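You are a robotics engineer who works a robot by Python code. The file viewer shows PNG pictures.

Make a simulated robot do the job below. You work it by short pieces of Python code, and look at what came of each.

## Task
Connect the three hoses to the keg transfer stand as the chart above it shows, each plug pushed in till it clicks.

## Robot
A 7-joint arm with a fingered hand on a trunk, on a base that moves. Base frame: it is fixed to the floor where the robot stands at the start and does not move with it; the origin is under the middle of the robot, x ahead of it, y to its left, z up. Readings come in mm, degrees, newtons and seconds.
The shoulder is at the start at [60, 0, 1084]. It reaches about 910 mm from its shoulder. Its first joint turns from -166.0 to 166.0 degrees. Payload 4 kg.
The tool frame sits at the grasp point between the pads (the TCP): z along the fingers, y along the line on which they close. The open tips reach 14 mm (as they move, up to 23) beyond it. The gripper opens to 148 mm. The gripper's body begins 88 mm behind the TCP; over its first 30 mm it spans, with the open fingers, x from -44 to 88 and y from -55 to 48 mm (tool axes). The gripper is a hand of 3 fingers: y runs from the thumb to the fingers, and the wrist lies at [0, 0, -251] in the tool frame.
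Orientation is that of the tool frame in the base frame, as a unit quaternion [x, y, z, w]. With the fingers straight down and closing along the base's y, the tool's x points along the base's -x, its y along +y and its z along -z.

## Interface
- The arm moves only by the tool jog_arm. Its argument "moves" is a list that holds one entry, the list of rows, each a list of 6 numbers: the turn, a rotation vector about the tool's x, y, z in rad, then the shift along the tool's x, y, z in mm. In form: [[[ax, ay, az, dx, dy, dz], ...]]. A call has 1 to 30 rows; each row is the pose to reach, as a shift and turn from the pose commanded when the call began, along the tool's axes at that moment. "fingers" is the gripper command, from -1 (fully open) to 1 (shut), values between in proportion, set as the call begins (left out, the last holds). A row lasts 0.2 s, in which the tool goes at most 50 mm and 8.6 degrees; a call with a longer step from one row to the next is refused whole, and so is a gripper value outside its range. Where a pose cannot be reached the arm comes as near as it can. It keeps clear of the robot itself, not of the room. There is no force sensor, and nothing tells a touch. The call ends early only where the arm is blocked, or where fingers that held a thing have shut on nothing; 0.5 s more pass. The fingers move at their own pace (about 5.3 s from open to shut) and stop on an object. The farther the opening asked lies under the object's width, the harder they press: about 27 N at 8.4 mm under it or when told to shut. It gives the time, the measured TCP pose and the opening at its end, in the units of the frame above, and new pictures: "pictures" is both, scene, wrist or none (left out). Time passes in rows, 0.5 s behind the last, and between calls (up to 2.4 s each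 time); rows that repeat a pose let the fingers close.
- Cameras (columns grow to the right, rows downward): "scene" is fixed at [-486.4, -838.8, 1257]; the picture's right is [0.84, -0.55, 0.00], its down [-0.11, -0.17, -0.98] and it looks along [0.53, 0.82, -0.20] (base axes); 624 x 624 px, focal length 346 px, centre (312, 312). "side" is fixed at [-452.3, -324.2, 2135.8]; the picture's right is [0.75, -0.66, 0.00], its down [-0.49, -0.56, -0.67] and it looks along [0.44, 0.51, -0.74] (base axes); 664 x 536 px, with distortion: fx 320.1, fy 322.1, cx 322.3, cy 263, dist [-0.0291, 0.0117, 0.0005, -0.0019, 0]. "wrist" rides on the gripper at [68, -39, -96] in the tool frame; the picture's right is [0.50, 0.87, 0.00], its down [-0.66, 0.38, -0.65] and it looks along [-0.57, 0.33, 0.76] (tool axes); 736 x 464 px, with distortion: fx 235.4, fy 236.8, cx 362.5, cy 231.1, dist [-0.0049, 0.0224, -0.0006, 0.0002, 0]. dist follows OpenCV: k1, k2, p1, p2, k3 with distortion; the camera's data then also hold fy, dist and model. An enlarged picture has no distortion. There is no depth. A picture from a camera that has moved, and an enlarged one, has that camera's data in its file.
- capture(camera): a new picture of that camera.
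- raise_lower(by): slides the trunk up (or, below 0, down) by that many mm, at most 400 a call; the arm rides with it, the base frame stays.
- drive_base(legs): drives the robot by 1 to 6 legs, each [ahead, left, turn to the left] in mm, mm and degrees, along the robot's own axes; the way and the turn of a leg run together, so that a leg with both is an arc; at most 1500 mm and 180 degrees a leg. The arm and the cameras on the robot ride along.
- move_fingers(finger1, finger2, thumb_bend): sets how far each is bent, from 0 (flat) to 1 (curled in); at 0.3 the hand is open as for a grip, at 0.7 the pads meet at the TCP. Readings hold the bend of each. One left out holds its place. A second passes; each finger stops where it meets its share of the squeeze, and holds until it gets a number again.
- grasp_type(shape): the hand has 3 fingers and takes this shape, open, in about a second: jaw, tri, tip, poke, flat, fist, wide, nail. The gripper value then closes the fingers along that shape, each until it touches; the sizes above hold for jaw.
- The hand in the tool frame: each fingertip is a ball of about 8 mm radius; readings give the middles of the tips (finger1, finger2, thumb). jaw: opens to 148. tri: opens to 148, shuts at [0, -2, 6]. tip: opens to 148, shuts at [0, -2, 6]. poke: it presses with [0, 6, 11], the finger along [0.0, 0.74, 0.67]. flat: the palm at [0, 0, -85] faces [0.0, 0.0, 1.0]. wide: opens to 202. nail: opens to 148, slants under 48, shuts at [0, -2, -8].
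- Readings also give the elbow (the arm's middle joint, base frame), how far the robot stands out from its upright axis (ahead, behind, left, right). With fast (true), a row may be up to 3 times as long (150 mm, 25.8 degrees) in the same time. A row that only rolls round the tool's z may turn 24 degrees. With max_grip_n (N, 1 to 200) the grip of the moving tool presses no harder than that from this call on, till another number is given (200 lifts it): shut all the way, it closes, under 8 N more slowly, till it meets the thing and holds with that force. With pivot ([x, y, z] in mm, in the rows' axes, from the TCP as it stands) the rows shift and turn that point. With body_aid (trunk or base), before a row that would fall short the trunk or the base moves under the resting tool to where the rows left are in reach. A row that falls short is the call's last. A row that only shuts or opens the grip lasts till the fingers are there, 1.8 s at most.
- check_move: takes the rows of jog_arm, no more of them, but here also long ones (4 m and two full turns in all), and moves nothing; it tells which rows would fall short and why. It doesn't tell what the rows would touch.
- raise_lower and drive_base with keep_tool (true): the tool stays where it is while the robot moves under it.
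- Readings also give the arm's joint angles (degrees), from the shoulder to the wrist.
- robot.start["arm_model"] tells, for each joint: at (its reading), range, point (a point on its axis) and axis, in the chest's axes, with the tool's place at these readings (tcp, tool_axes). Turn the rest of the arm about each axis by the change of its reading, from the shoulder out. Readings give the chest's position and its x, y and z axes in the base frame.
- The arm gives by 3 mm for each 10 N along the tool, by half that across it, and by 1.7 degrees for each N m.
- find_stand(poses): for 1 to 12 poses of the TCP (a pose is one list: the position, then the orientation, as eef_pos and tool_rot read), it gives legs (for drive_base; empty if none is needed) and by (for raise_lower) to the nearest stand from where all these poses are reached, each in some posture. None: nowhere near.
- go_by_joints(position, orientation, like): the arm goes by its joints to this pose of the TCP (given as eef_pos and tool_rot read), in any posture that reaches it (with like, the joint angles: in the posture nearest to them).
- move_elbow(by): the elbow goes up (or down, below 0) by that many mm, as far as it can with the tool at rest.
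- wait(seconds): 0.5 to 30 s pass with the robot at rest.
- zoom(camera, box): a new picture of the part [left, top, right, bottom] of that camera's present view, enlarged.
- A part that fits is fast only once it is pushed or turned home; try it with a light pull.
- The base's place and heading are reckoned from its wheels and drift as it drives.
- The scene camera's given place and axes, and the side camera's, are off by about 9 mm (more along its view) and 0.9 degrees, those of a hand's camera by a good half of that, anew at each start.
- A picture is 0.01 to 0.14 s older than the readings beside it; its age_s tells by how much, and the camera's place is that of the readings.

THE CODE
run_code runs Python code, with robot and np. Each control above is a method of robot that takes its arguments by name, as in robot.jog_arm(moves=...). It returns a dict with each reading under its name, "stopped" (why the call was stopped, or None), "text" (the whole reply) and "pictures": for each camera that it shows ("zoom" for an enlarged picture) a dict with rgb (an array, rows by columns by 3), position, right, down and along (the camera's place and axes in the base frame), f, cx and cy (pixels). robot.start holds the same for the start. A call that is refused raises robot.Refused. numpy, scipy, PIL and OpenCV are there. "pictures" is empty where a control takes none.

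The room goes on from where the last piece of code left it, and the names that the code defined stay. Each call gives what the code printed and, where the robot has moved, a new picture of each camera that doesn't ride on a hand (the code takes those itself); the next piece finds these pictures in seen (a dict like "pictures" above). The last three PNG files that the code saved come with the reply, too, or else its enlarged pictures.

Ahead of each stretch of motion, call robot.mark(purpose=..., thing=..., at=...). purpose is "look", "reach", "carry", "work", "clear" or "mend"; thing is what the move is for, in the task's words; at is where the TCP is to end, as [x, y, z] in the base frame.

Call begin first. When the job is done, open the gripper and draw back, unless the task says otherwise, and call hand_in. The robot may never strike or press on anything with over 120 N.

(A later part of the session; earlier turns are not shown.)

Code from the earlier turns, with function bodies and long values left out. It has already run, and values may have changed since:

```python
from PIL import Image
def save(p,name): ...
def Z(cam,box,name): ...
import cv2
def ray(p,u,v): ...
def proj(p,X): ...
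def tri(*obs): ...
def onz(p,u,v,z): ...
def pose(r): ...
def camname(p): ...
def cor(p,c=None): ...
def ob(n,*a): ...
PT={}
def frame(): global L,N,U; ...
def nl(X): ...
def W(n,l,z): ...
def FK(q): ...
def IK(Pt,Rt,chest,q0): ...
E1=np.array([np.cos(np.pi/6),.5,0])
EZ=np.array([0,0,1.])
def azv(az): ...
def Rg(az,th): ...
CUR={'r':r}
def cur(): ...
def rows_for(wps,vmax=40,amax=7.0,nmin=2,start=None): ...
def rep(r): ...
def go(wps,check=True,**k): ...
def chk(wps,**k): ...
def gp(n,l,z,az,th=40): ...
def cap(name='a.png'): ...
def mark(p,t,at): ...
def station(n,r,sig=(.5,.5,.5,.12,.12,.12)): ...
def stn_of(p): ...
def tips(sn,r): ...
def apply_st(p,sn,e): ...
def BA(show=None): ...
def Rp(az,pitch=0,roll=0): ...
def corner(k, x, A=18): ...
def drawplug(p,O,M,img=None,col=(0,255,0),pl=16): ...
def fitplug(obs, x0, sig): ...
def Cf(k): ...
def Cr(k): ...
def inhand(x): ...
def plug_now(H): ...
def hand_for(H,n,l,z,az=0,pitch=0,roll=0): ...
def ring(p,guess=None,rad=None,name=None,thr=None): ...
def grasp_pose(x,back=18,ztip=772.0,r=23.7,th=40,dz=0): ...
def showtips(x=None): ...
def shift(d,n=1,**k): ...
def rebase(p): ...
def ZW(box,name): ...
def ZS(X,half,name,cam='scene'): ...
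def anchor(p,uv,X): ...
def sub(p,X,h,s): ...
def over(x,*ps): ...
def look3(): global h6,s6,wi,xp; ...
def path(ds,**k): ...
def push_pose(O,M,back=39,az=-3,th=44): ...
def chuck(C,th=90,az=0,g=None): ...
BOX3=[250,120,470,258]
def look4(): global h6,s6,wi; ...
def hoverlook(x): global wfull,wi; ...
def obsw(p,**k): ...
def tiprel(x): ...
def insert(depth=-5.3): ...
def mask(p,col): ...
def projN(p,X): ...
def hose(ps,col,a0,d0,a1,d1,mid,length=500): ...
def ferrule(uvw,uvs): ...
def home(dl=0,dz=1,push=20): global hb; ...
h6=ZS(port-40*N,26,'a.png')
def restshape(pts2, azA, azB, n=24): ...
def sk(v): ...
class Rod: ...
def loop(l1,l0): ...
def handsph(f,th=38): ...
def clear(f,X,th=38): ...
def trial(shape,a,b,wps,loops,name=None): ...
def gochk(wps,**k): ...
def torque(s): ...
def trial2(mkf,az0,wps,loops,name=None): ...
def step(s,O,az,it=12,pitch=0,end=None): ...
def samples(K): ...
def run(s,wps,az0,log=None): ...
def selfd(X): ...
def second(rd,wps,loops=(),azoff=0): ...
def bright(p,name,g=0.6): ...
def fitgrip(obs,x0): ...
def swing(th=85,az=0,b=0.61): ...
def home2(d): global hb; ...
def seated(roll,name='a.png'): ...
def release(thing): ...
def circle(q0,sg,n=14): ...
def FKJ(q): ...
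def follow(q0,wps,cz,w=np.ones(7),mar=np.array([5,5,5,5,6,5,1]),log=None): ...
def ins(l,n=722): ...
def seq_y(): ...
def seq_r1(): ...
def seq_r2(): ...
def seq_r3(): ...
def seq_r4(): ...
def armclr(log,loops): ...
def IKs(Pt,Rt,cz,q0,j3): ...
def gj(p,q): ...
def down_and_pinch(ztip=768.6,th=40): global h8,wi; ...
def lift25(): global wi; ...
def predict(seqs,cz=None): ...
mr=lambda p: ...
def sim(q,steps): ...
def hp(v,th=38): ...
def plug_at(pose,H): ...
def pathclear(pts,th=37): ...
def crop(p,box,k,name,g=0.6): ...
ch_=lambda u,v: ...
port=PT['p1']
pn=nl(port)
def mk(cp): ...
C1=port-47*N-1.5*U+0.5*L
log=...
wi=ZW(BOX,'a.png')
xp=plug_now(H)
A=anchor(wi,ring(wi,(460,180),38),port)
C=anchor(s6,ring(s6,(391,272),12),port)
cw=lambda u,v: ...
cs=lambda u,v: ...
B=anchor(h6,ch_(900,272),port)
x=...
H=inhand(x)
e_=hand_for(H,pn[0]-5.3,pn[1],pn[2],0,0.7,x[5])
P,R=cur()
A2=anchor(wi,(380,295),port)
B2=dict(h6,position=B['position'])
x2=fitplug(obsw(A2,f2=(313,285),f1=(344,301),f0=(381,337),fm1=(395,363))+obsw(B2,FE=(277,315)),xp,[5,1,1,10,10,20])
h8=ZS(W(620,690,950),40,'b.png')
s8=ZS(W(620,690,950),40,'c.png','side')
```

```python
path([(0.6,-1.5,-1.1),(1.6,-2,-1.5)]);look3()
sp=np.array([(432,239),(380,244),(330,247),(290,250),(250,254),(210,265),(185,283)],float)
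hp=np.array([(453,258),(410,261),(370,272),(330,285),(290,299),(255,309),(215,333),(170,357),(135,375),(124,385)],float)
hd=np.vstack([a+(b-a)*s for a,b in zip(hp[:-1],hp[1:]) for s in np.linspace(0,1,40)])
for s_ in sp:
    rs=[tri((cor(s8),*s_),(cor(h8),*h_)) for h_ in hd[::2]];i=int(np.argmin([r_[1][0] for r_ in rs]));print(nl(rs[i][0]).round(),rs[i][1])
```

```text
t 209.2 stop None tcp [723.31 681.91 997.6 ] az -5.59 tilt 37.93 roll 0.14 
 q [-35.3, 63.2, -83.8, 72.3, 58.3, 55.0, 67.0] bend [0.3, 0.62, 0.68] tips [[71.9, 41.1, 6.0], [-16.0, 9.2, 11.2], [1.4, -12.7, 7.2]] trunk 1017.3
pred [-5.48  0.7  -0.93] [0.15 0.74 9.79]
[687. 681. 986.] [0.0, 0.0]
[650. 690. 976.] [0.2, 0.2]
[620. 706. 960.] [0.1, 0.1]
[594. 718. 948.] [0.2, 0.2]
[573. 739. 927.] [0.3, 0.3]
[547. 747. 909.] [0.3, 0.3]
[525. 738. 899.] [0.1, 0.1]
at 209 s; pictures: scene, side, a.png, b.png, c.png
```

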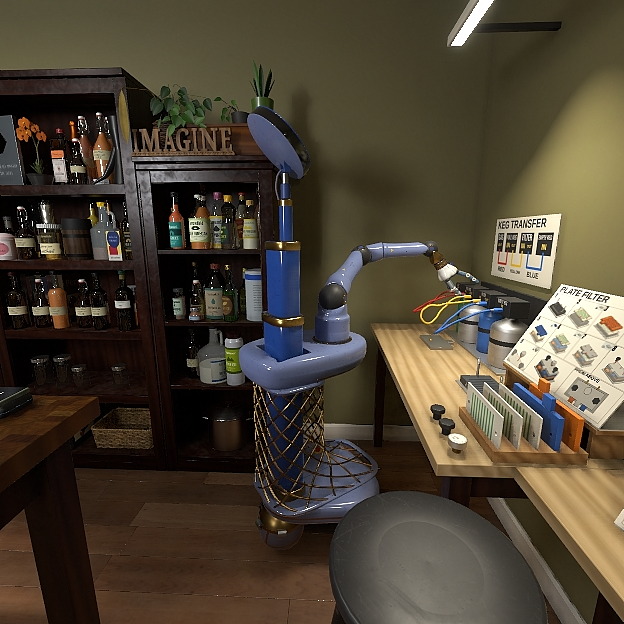

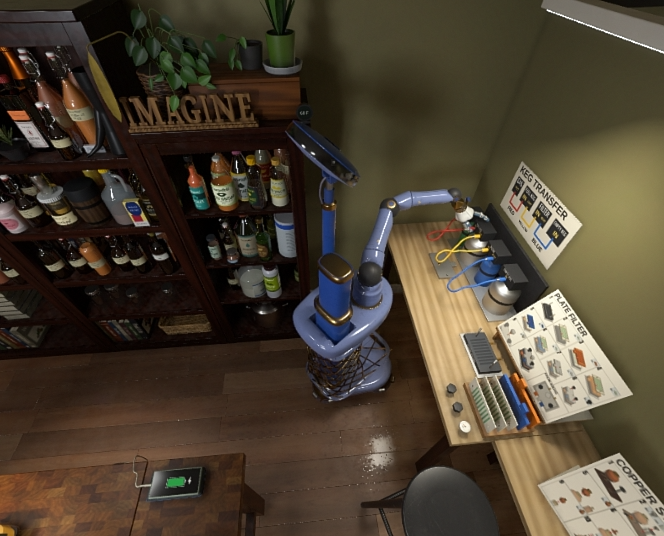

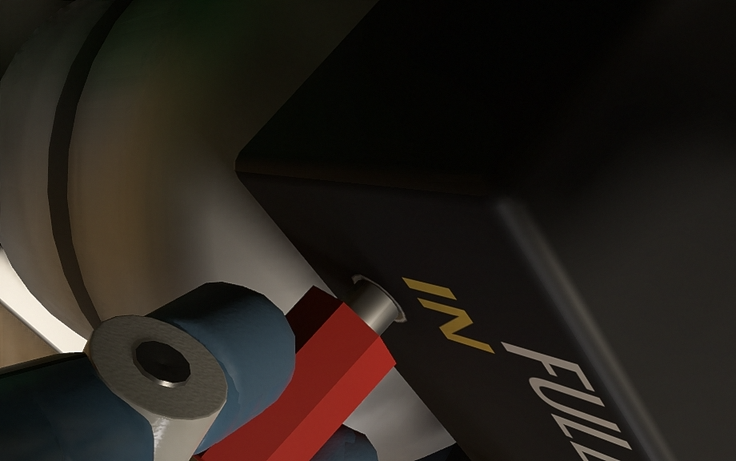

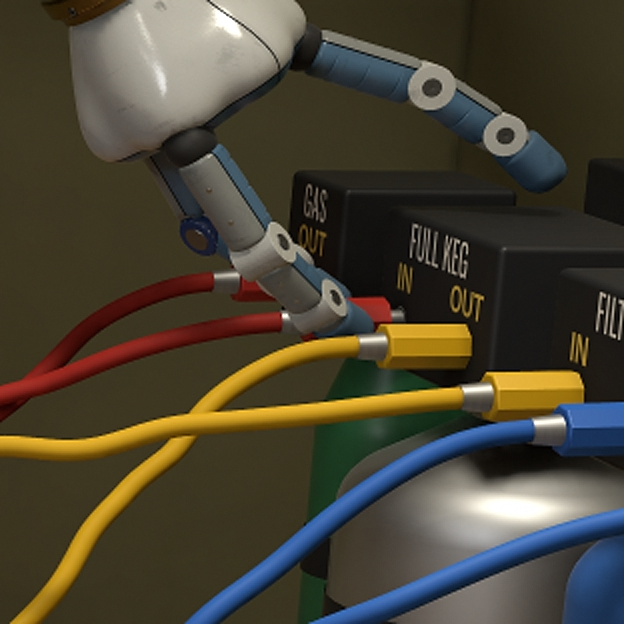

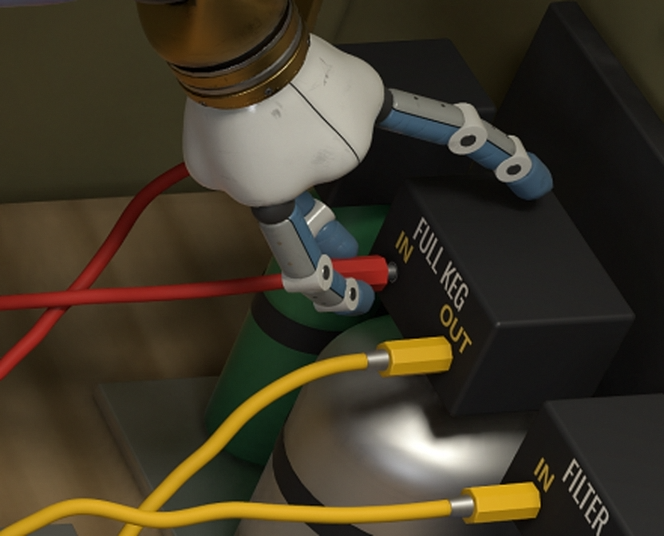

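```python
A2=anchor(wi,(379,298),port)
x2=fitplug(obsw(A2,f2=(313,285),f1=(344,301),f0=(381,337),fm1=(396,363))+obsw(dict(h6,position=B['position']),FE=(281,322)),xp,[5,1,1,10,10,20]);print(x2[:3]-pn)
for am,th_,az_ in((-8,83,-3),(-8,83,-5),(-10,83,-4),(-6,83,-3),(3,83,0),(6,83,2),(0,83,0)):
    w=[chuck(C1+1.5*U,60,am,6*EZ-5*E1),chuck(C1,th_,az_)]
    print(am,th_,az_,end=' ');predict([w])
log=[];follow(np.array(CUR['r']['joint angles']),[chuck(C1+1.5*U,60,-8,6*EZ-5*E1),chuck(C1,83,-4)],1017,log=log)
for l_ in log: print(l_[0].round(),l_[1].round())
```

```text
anchor wrist [-0.99 -1.21  0.4 ]
fit [738.79 678.41 985.32  -0.13   1.3   17.09] sd [0.17 0.48 0.7  1.2  1.21 2.2 ] res [ 0.31 -0.11  0.53  1.6  -0.79 -1.12  0.35 -0.86 -1.56  0.13]
[-6.14  0.05 -0.72]
-8 83 -3 Traceback (most recent call last):
  File "code151", line 5, in <module>
    print(am,th_,az_,end=' ');predict([w])
                              ~~~~~~~^^^^^
  File "code97", line 6, in predict
    log=[];q,e,err=follow(q,w_,cz,log=log)
                   ~~~~~~^^^^^^^^^^^^^^^^^
  File "code89", line 9, in follow
    ch=np.array([267,244.5,cz]);q=np.array(q0,float);p,Rm,_,_=FKJ(q);P0,R0=p+ch,Rm
                                                              ~~~^^^
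  File "code89", line 3, in FKJ
    Rm=np.eye(3);t=np.zeros(3);ps=[];ax=[];Rs=Rot.from_rotvec(AX*np.radians(np.array(q)-am['at'])[:,None]).as_matrix()
                                                                                        ~~^^^^^^
TypeError: 'int' object is not subscriptable
at 209 s; pictures: none, as the robot has not moved
```

```python
am=robot.start['arm_model']
p_,R_,_,_=FKJ(np.array(CUR['r']['joint angles']));print(nl(p_+np.array([267,244.5,1017.3])),nl(cur()[0]))
for amid,th_,az_ in((-8,83,-3),(-8,83,-5),(-10,83,-4),(-6,83,-3),(3,83,0),(6,83,2),(0,83,0)):
    w=[chuck(C1+1.5*U,60,amid,6*EZ-5*E1),chuck(C1,th_,az_)]
    print(amid,th_,az_,end=' ');predict([w])
log=[];follow(np.array(CUR['r']['joint angles']),[chuck(C1+1.5*U,60,-8,6*EZ-5*E1),chuck(C1,83,-4)],1017,log=log)
for l_ in log: print(l_[0].round(),l_[1].round())
```

```text
[722.87 684.97 998.95] [723.31 681.91 997.6 ]
-8 83 -3 zmin 1131 n 141..243 J6min -27 maxstep 9 err 0 [-51.  57. -61. 109.  59. -27.  63.] [ 165.  682. 1184.]
-8 83 -5 zmin 1127 n 138..242 J6min -21 maxstep 7 err 0 [-54.  63. -67. 107.  66. -21.  62.] [ 151.  698. 1157.]
-10 83 -4 zmin 1116 n 136..243 J6min -23 maxstep 8 err 0 [-53.  61. -65. 108.  62. -23.  64.] [ 155.  693. 1165.]
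-6 83 -3 zmin 1146 n 145..242 J6min -29 maxstep 9 err 0 [-50.  56. -59. 109.  60. -29.  61.] [ 170.  677. 1191.]
3 83 0 zmin 1167 n 170..242 J6min -41 maxstep 15 err 0 [-39.  45. -43. 111.  53. -41.  55.] [ 209.  632. 1237.]
6 83 2 zmin 1007 n 123..243 J6min 7 maxstep 24 err 0 [-59.  92. -91. 112. 156.  21.  -6.] [ 123.  729. 1007.]
0 83 0 zmin 1166 n 163..243 J6min -39 maxstep 13 err 0 [-40.  46. -45. 111.  53. -39.  56.] [ 204.  637. 1233.]
[-36.  63. -84.  74.  58.  54.  67.] [ 243.  669. 1165.]
[-38.  63. -85.  77.  59.  51.  66.] [ 233.  673. 1164.]
[-41.  64. -85.  80.  59.  48.  66.] [ 221.  679. 1163.]
[-43.  64. -86.  83.  60.  45.  65.] [ 210.  683. 1161.]
[-45.  65. -87.  86.  61.  42.  65.] [ 199.  688. 1158.]
[-47.  66. -87.  88.  62.  39.  65.] [ 190.  692. 1155.]
[-49.  66. -87.  90.  62.  36.  65.] [ 181.  695. 1151.]
[-50.  67. -88.  93.  63.  33.  65.] [ 172.  699. 1146.]
[-52.  68. -88.  94.  64.  30.  65.] [ 165.  702. 1141.]
[-53.  69. -88.  96.  65.  27.  65.] [ 159.  705. 1136.]
[-54.  70. -88.  97.  66.  25.  65.] [ 153.  708. 1131.]
[-55.  70. -87.  99.  68.  21.  64.] [ 149.  709. 1130.]
[-55.  70. -85. 100.  69.  17.  62.] [ 144.  709. 1129.]
[-56.  70. -84. 102.  71.  13.  60.] [ 141.  709. 1131.]
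[-56.  68. -82. 103.  73.   8.  58.] [ 139.  707. 1136.]
[-56.  66. -78. 104.  74.   2.  55.] [ 140.  703. 1147.]
[-55.  62. -73. 105.  73.  -6.  53.] [ 146.  694. 1165.]
[-54.  60. -69. 106.  70. -13.  55.] [ 151.  688. 1176.]
[-53.  59. -66. 107.  66. -17.  58.] [ 154.  687. 1178.]
[-53.  59. -65. 108.  64. -21.  60.] [ 156.  687. 1176.]
[-52.  60. -64. 108.  63. -23.  62.] [ 157.  689. 1173.]
[-52.  60. -64. 108.  62. -24.  63.] [ 158.  690. 1171.]
at 209 s; pictures: none, as the robot has not moved
```

```python
mark('reach','red hose plug at FULL KEG IN',chuck(C1,83,-5)[0]); swing(83,-5,0.61)
```

```text
every row is in reach
fingertips at the last pose, as now bent (base frame): [[973.0, 124.0, 1066.0], [958.0, 116.0, 975.0], [973.0, 139.0, 978.0]]
t 210.4 stop None tcp [726.21 680.33 996.  ] az -5.66 tilt 37.9 roll 0.25 
 q [-35.1, 63.3, -83.8, 72.3, 58.3, 54.8, 67.0] bend [0.3, 0.61, 0.6] tips [[71.9, 41.1, 6.0], [-21.3, 12.8, 6.8], [-0.1, -24.7, 5.9]] trunk 1017.3
t 213.1 stop None tcp [693.24 678.89 985.6 ] az -6.69 tilt 82.81 roll -0.18 
 q [-51.9, 59.8, -63.0, 107.0, 66.9, -24.4, 58.3] bend [0.61, 0.61, 0.61] tips [[20.8, 13.0, 6.7], [-21.2, 11.7, 5.6], [-0.1, -24.7, 5.9]] trunk 1017.7
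elbow [ 165.54  688.59 1173.5 ]
at 213 s; pictures: scene, side, a.png, b.png, c.png
```

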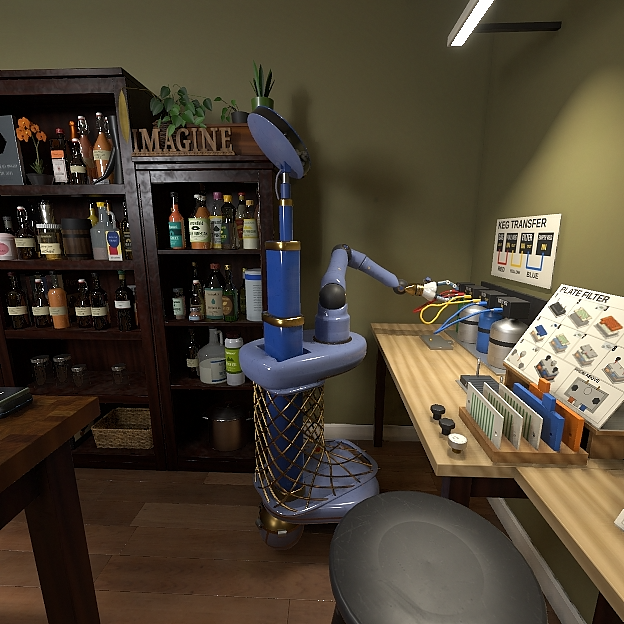

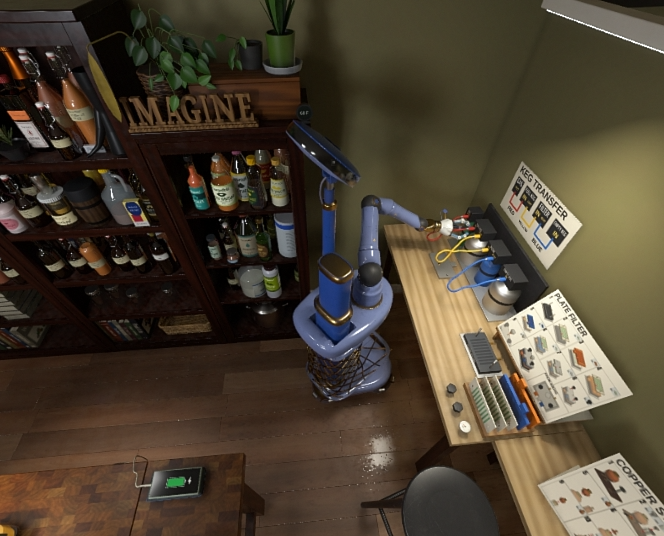

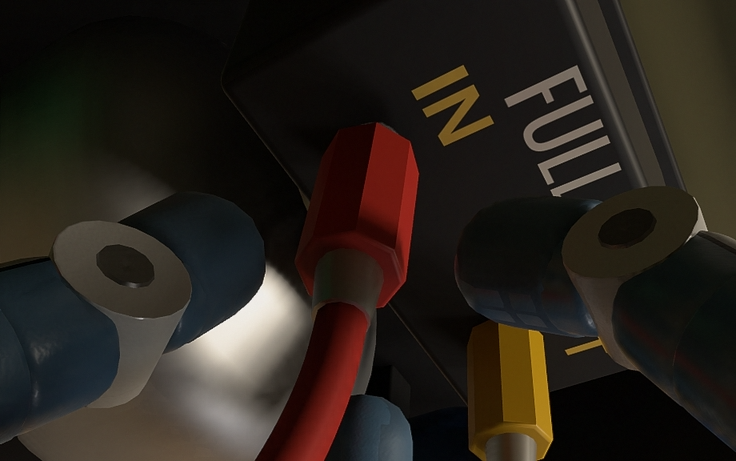

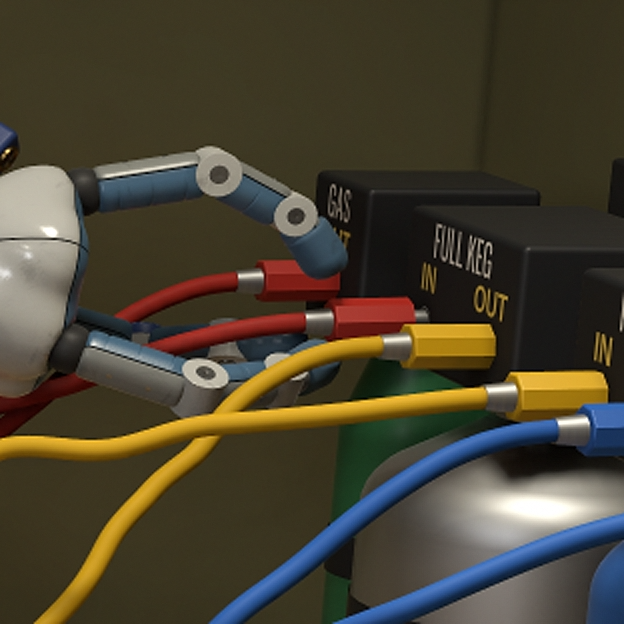

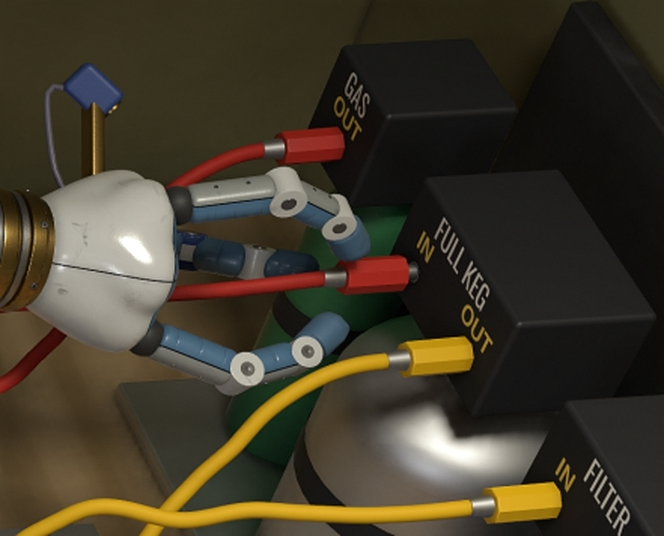

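```python
d=ferrule((342,321),(306,323)); P,R=cur();print(nl(P+6*R[:,2])-pn)
```

```text
ferrule from tip centre [ 0.92  1.34 -1.34] [0.0, 0.0]
[-45.77  -0.01  -1.2 ]
at 213 s; pictures: none, as the robot has not moved
```

```python
mark('work','red hose plug pushed home in FULL KEG IN',chuck(port-28.5*N,83,-5)[0]); home2(d)
```

```text
t 215.0 stop None tcp [692.74 679.39 983.9 ] az -6.86 tilt 82.84 roll -0.23 
 q [-52.3, 59.9, -63.0, 107.1, 67.2, -24.4, 58.1] bend [0.68, 0.7, 0.68] tips [[9.5, 3.4, 7.0], [-6.8, 3.3, 6.4], [-0.3, -10.7, 5.8]] trunk 1017.7
shift [-1.08  1.03  0.  ] push 19.641747866996504 -0.3125664252641367 1.4984097579032778
t 216.3 stop None tcp [701.25 680.32 986.8 ] az -7.33 tilt 82.98 roll -0.28 
 q [-50.4, 60.2, -62.6, 105.2, 66.7, -23.8, 58.0] bend [0.69, 0.7, 0.68] tips [[9.5, 3.4, 7.0], [-6.5, 3.0, 6.6], [0.0, -11.1, 4.9]] trunk 1016.7
at 216 s; pictures: scene, side, a.png, b.png, c.png
```

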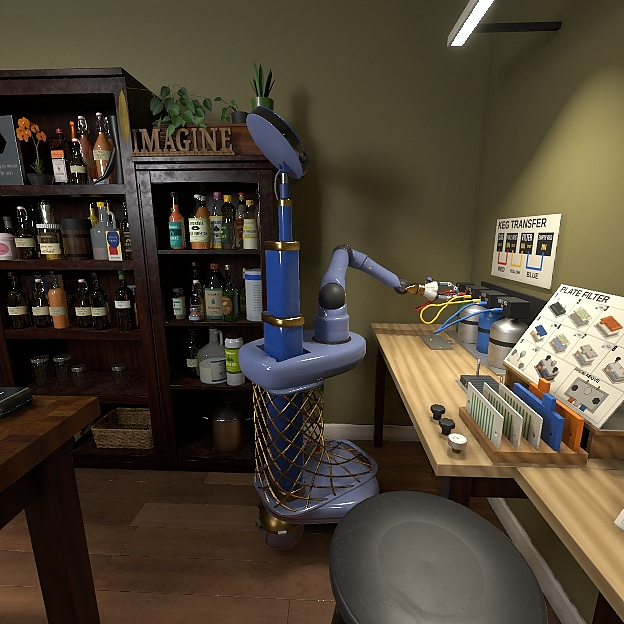

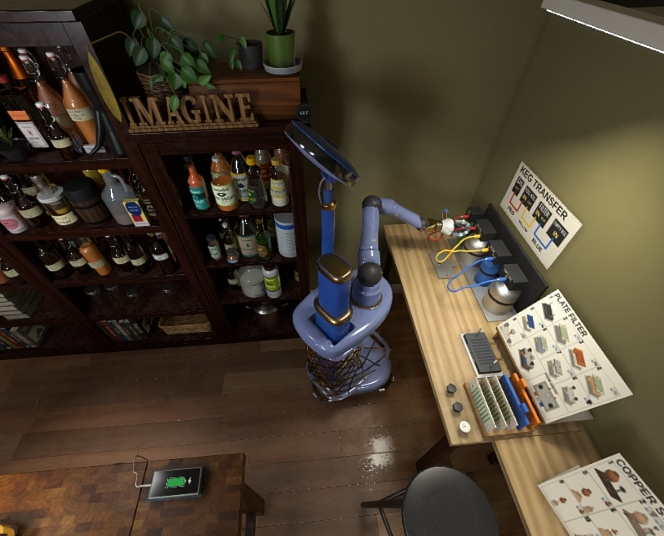

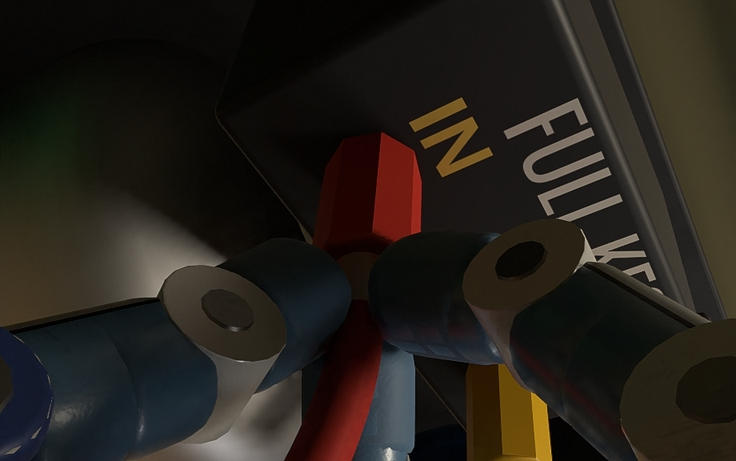

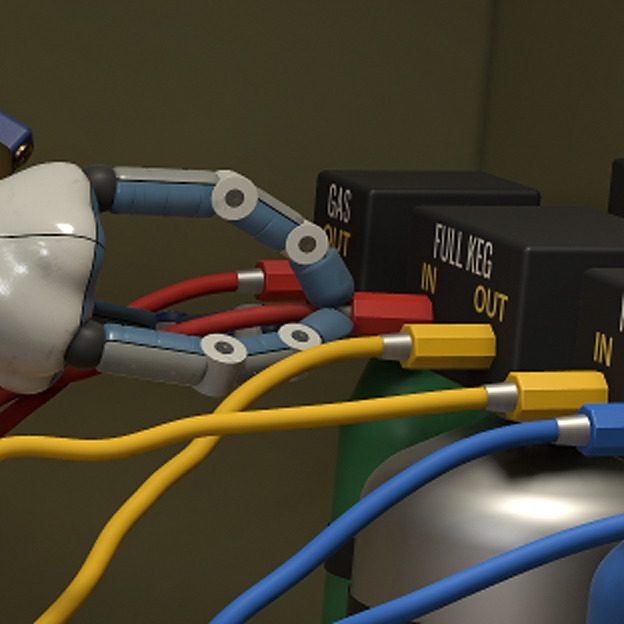

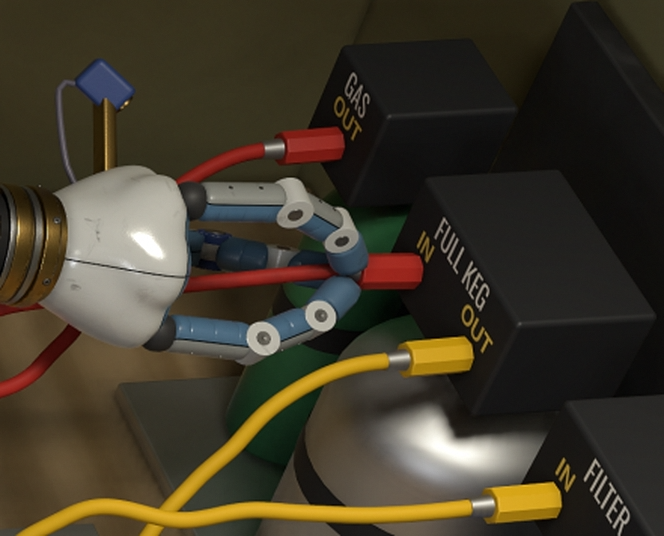

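```python
mark('work','red hose plug at FULL KEG IN: light pull',chuck(port-43.5*N,83,-5)[0])
path([(-8,-.5,-.3),(-12.5,-.8,-.5),(-15.5,-.8,-.5)]); seated(17,'c.png'); wi=ZW(BOX3,'a.png')
```

```text
t 217.4 stop None tcp [698.18 678.43 985.3 ] az -7.85 tilt 82.94 roll -0.32 
 q [-51.2, 59.8, -62.7, 106.3, 66.7, -24.4, 58.1] bend [0.68, 0.7, 0.68] tips [[10.9, 3.9, 6.1], [-6.5, 3.0, 6.6], [0.0, -11.1, 4.9]] trunk 1016.0
at 217 s; pictures: scene, side, t.png, c.png, a.png
```

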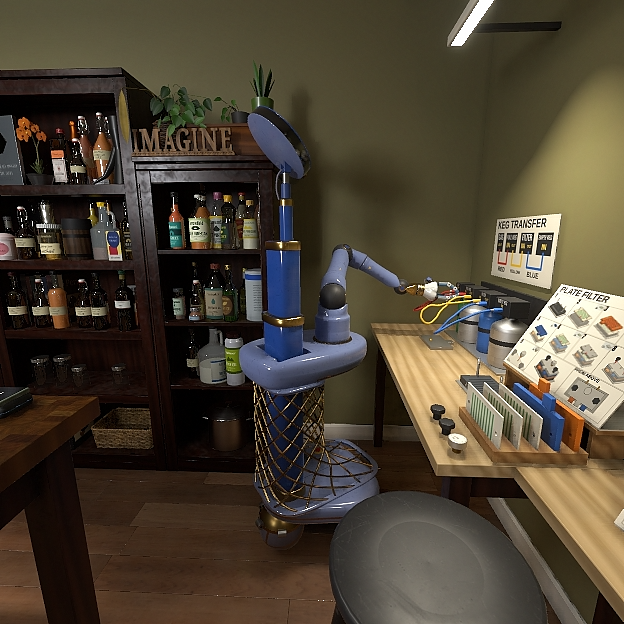

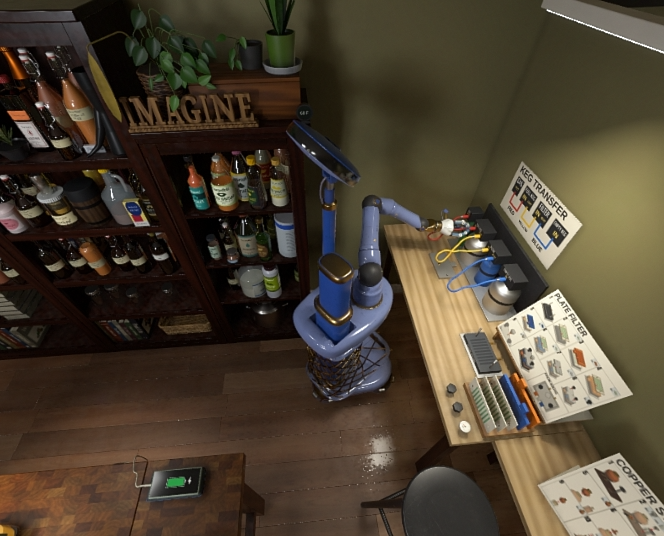

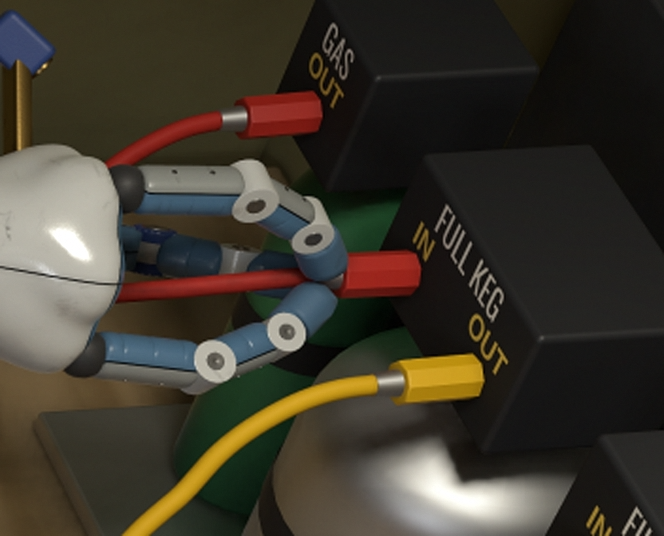

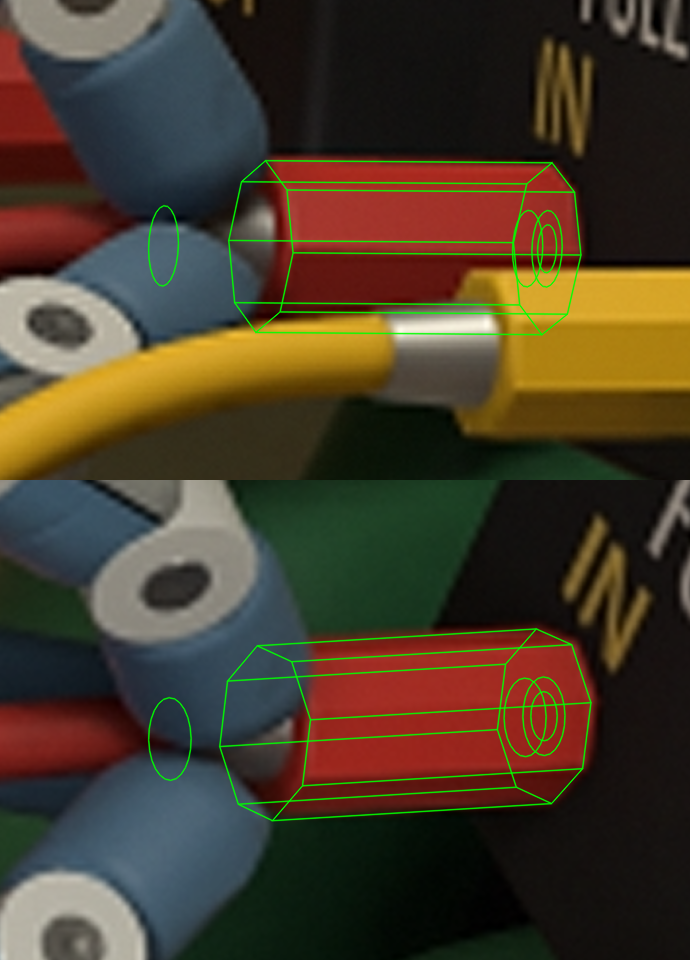

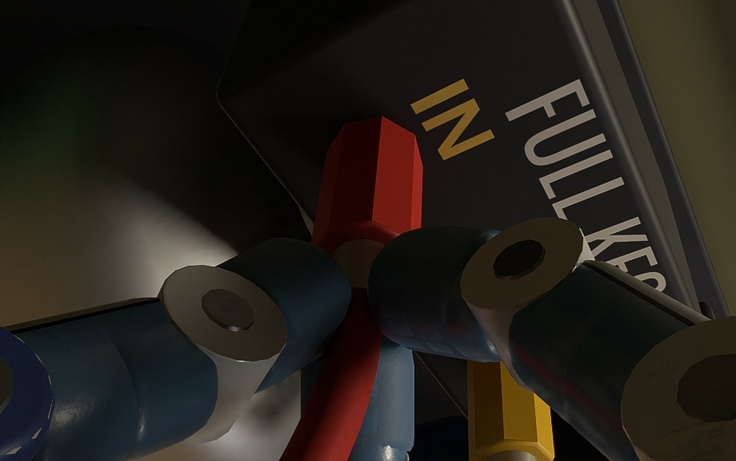

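```python
P,R=cur()
ret=[(W(680,680,1035),R),(W(600,690,1110),R)]
predict([ret])
ret2=[(W(680,680,1035),R),chuck(W(580,680,1120),88,-6)]
predict([ret2]);print(len(rows_for(ret,vmax=18)),len(rows_for(ret2,vmax=18)))
```

```text
zmin 1174 n 56..161 J6min -24 maxstep 4 err 0 [-77.  46. -81. 115.  95. -22.  19.] [  56.  630. 1247.]
zmin 1174 n 28..161 J6min -26 maxstep 3 err 0 [-82.  48. -84. 120.  90. -26.  27.] [  28.  630. 1238.]
11 13
at 217 s; pictures: none, as the robot has not moved
```

```python
ret=[(W(680,680,1035),R),(W(610,690,1120),R)]
mark('clear','red hose plug at FULL KEG IN',ret[-1][0])
rep(robot.move_fingers(finger1=0.3,finger2=0.61,thumb_bend=0.61))
r=gochk(ret,vmax=14,fingers=-1.0); print(r['text'])
h8=ZS(W(640,560,960),85,'a.png');s8=ZS(W(640,560,930),75,'b.png','side')
```

```text
t 218.7 stop None tcp [696.61 677.52 984.6 ] az -7.85 tilt 82.94 roll -0.32 
 q [-51.3, 59.8, -62.7, 106.4, 66.9, -24.4, 58.0] bend [0.36, 0.61, 0.61] tips [[60.8, 34.8, 8.5], [-20.7, 12.1, 5.9], [0.3, -24.9, 5.8]] trunk 1016.0
14 every row is in reach
fingertips at the last pose, as now bent (base frame): [[915.0, 183.0, 1190.0], [891.0, 176.0, 1108.0], [919.0, 208.0, 1108.0]]
14 rows
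t 222.0 stop None tcp [ 610.18  690.48 1121.3 ] az -4.83 tilt 82.88 roll 0.04 
 q [-75.2, 44.8, -81.1, 112.9, 96.1, -21.3, 16.6] bend [0.3, 0.3, 0.3] tips [[71.2, 41.0, 5.0], [-71.3, 40.7, 5.7], [0.6, -81.9, 6.4]] trunk 1016.1
elbow [  62.08  628.39 1251.4 ]
clock: 222.0
eef_pos: [900.8, 194.0, 1121.3]
tool_rot: [0.746, -0.075, 0.537, 0.387]
opening: 147.1
shape: jaw
bend: [0.3, 0.3, 0.3]
fingertips: [[71.2, 41.0, 5.0], [-71.3, 40.7, 5.7], [0.6, -81.9, 6.4]]
joint angles: [-75.2, 44.8, -81.1, 112.9, 96.1, -21.3, 16.6]
elbow: [422.7, 469.1, 1251.4]
joints allow a turn about the tool's z of: [210.0, -190.0]
trunk travel left (down, up): [-452.0, 138.0]
robot x, y, heading: [268.6, 240.2, -0.5]
stands out: [694.0, 323.0, 322.0, 323.0]
chest position: [267.5, 244.1, 1016.1]
chest axes: [[1.0, -0.0046, -0.0001], [0.0046, 1.0, 0.0], [0.0001, 0.0, 1.0]]
at 222 s; pictures: scene, side, a.png, b.png
```

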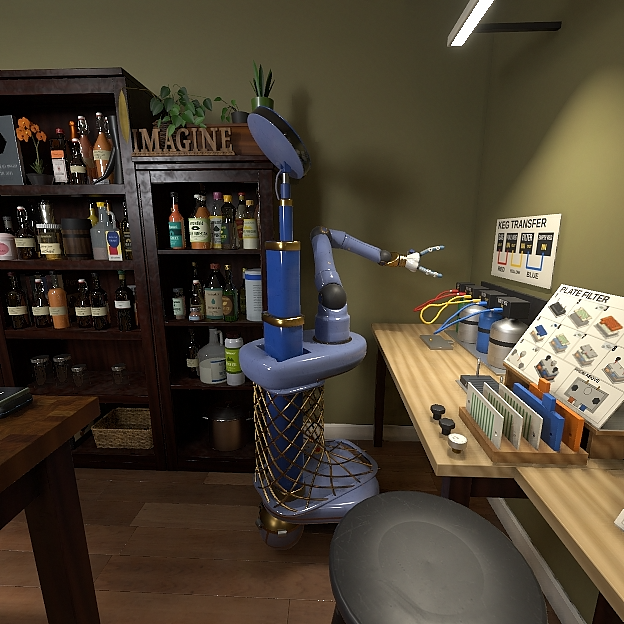

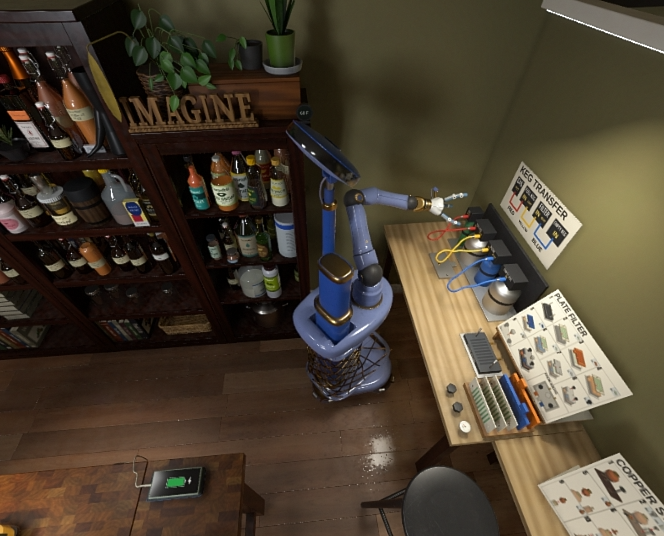

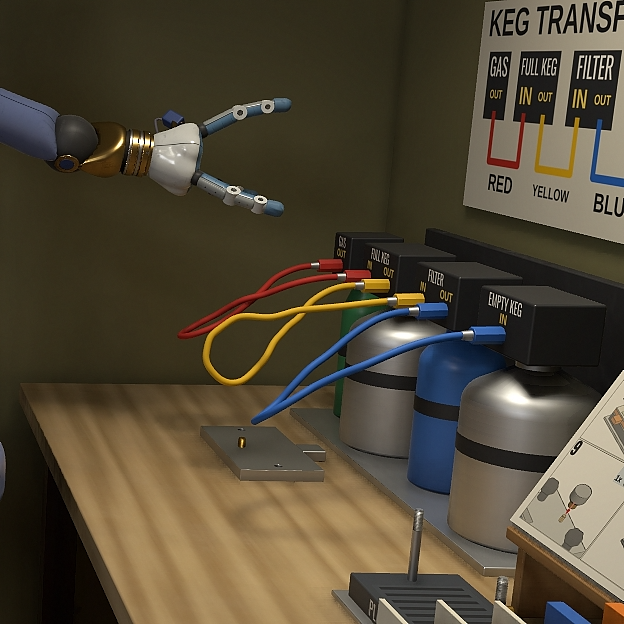

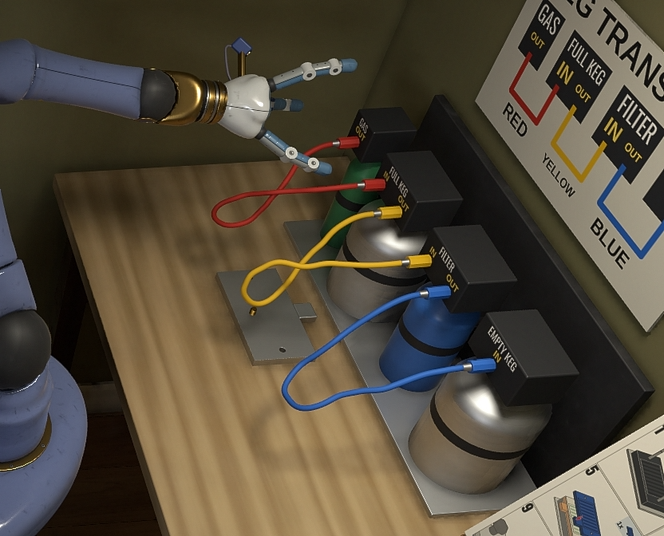

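```python
rows=[]
for cam in('scene','side'):
    ims=[]
    for i in range(6):
        po=PT[f'p{i}'];p=ZS(po-25*N,22,'t.png',cam) if cam=='side' else ZS(po-25*N,22,'t.png')
        k=36*p['f']/np.linalg.norm(po-p['position']);q_=sub(p,po-17*N,k,200/k)
        im=drawplug(q_,po,Rp(0,0,0),pl=0.01);ims.append(cv2.resize(im,(400,280)))
    rows+= [np.hstack(ims[:3]),np.hstack(ims[3:])]
for nm in('h1','h2'): print(nm,nl(PT[nm]))
p=ZS(W(600,620,775),30,'t.png','side');im=np.ascontiguousarray(p['rgb'].astype('uint8'))
for nm in('h1','h2'): cv2.circle(im,tuple(int(v) for v in proj(cor(p),PT[nm])),12,(0,255,0),1)
Image.fromarray(im).save('b.png')
Image.fromarray(np.vstack(rows)).save('a.png')
st=robot.start['pictures'];print(st.keys())
out=[]
for cam,box in(('scene',(360,190,624,520)),('side',(370,150,664,536))):
    if cam in st:
        a=Image.fromarray(st[cam]['rgb'].astype('uint8')).crop(box);b=Image.fromarray(seen[cam]['rgb'].astype('uint8')).crop(box)
        out.append(np.hstack([np.array(i.resize((520,int(520*i.height/i.width)),Image.BICUBIC)) for i in(a,b)]))
Image.fromarray(np.vstack(out)).save('c.png')
```

```text
h1 [606.38 699.81 774.18]
h2 [606.22 544.04 774.14]
dict_keys(['scene', 'wrist', 'side'])
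at 222 s; pictures: b.png, a.png, c.png
```

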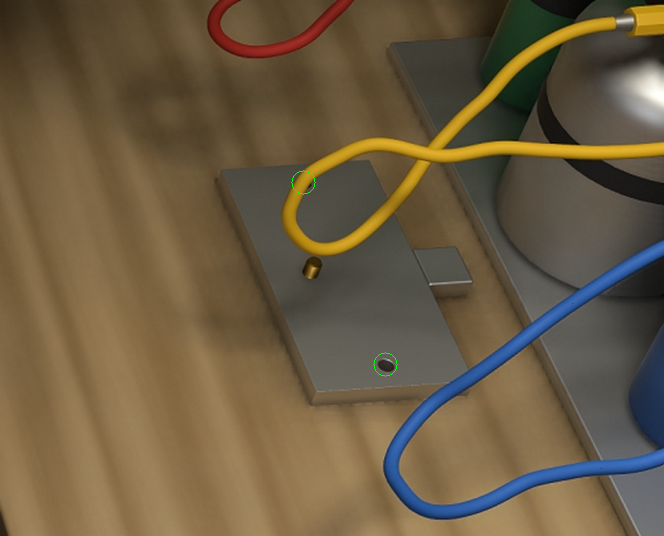

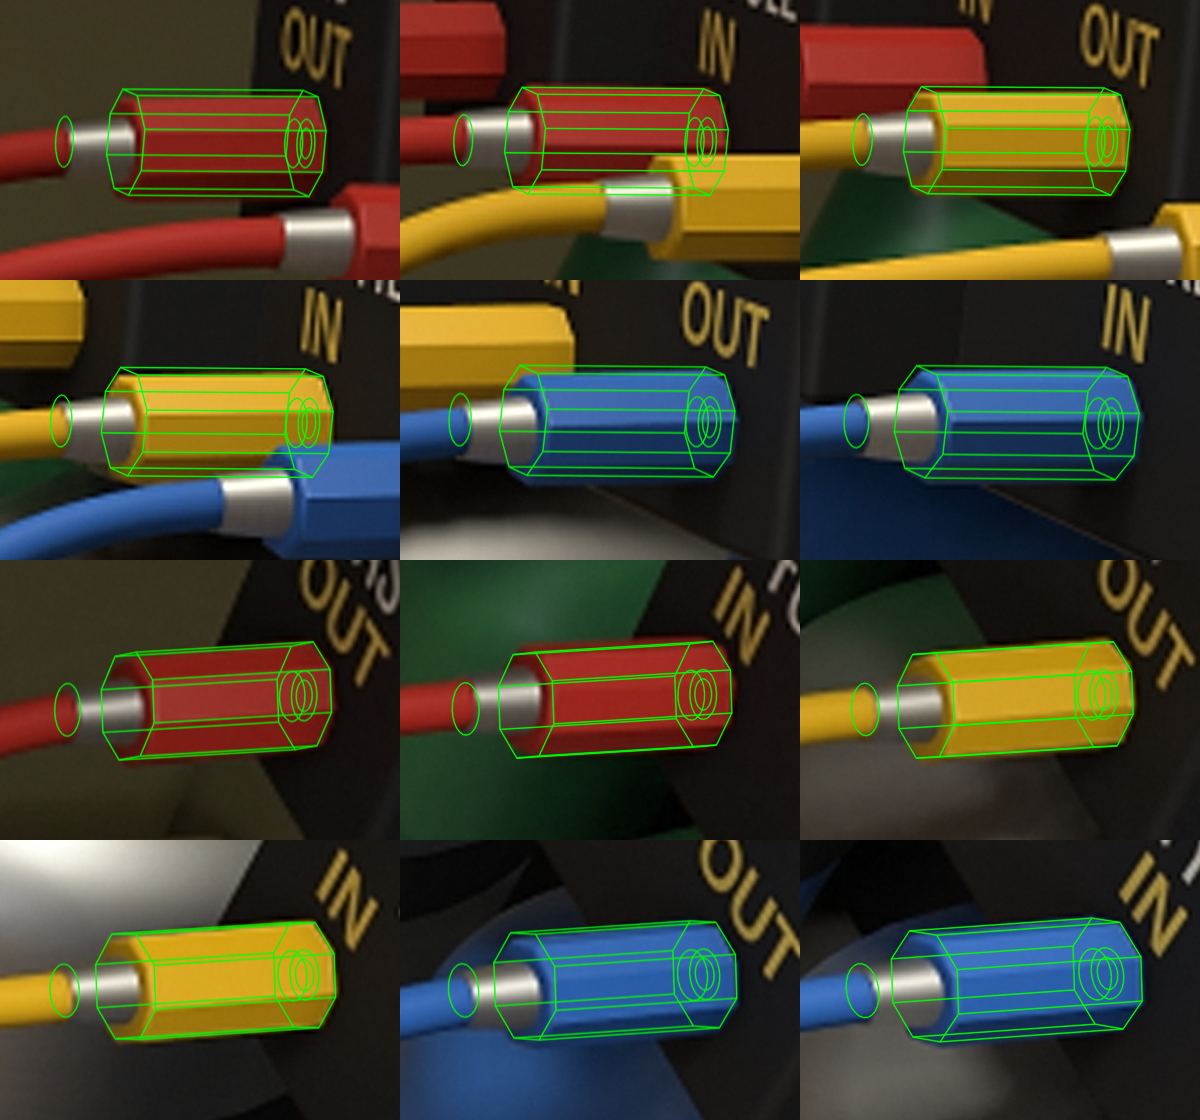

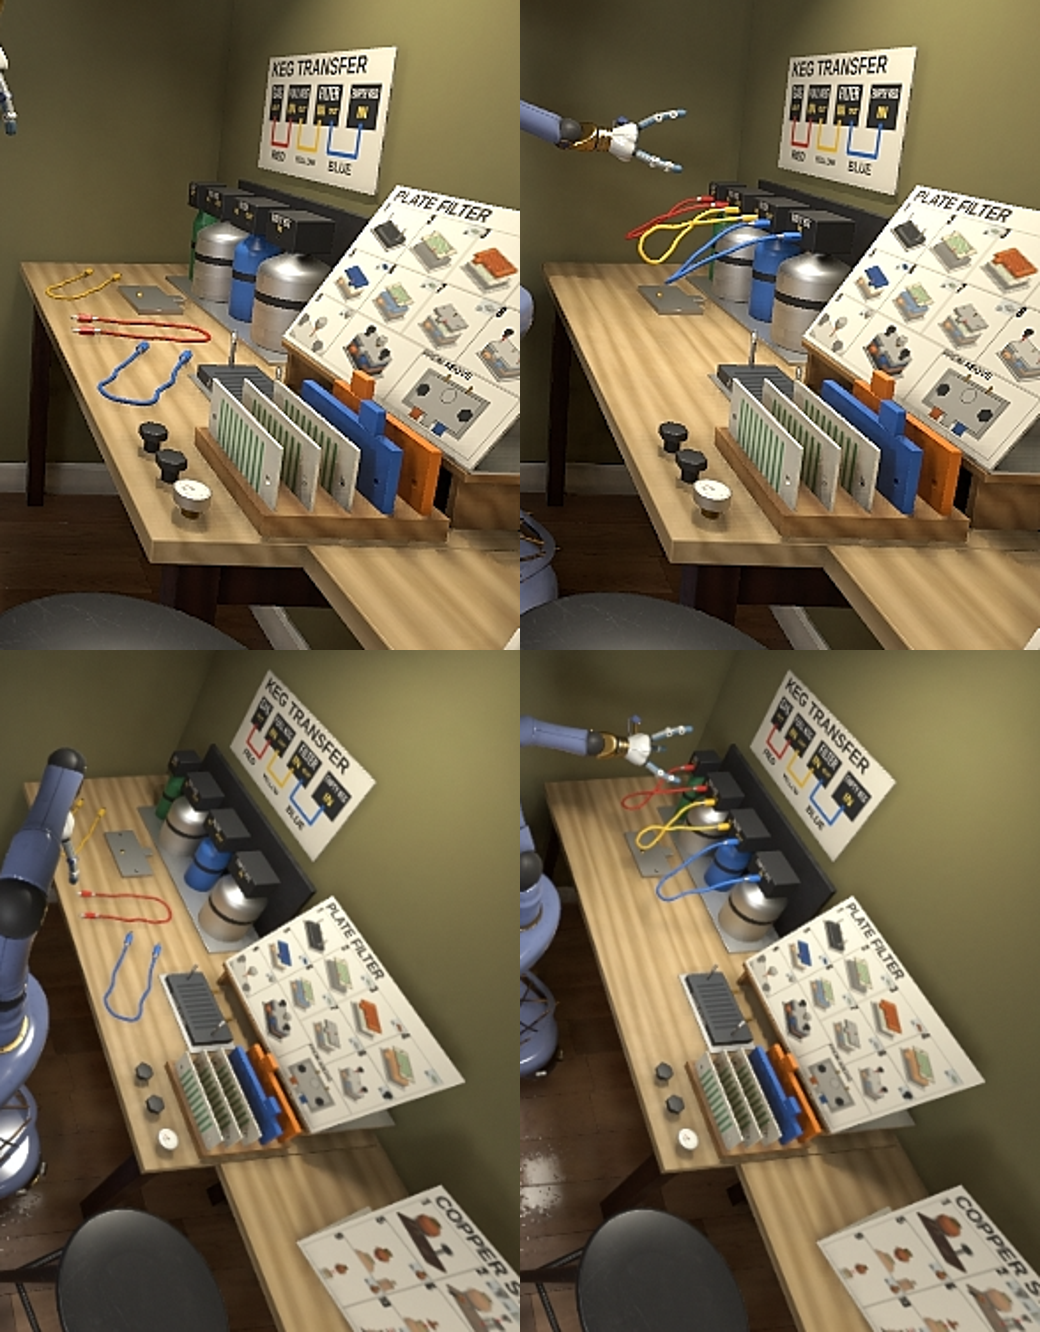

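Request:
hand_in()

```text
Handed in.
```

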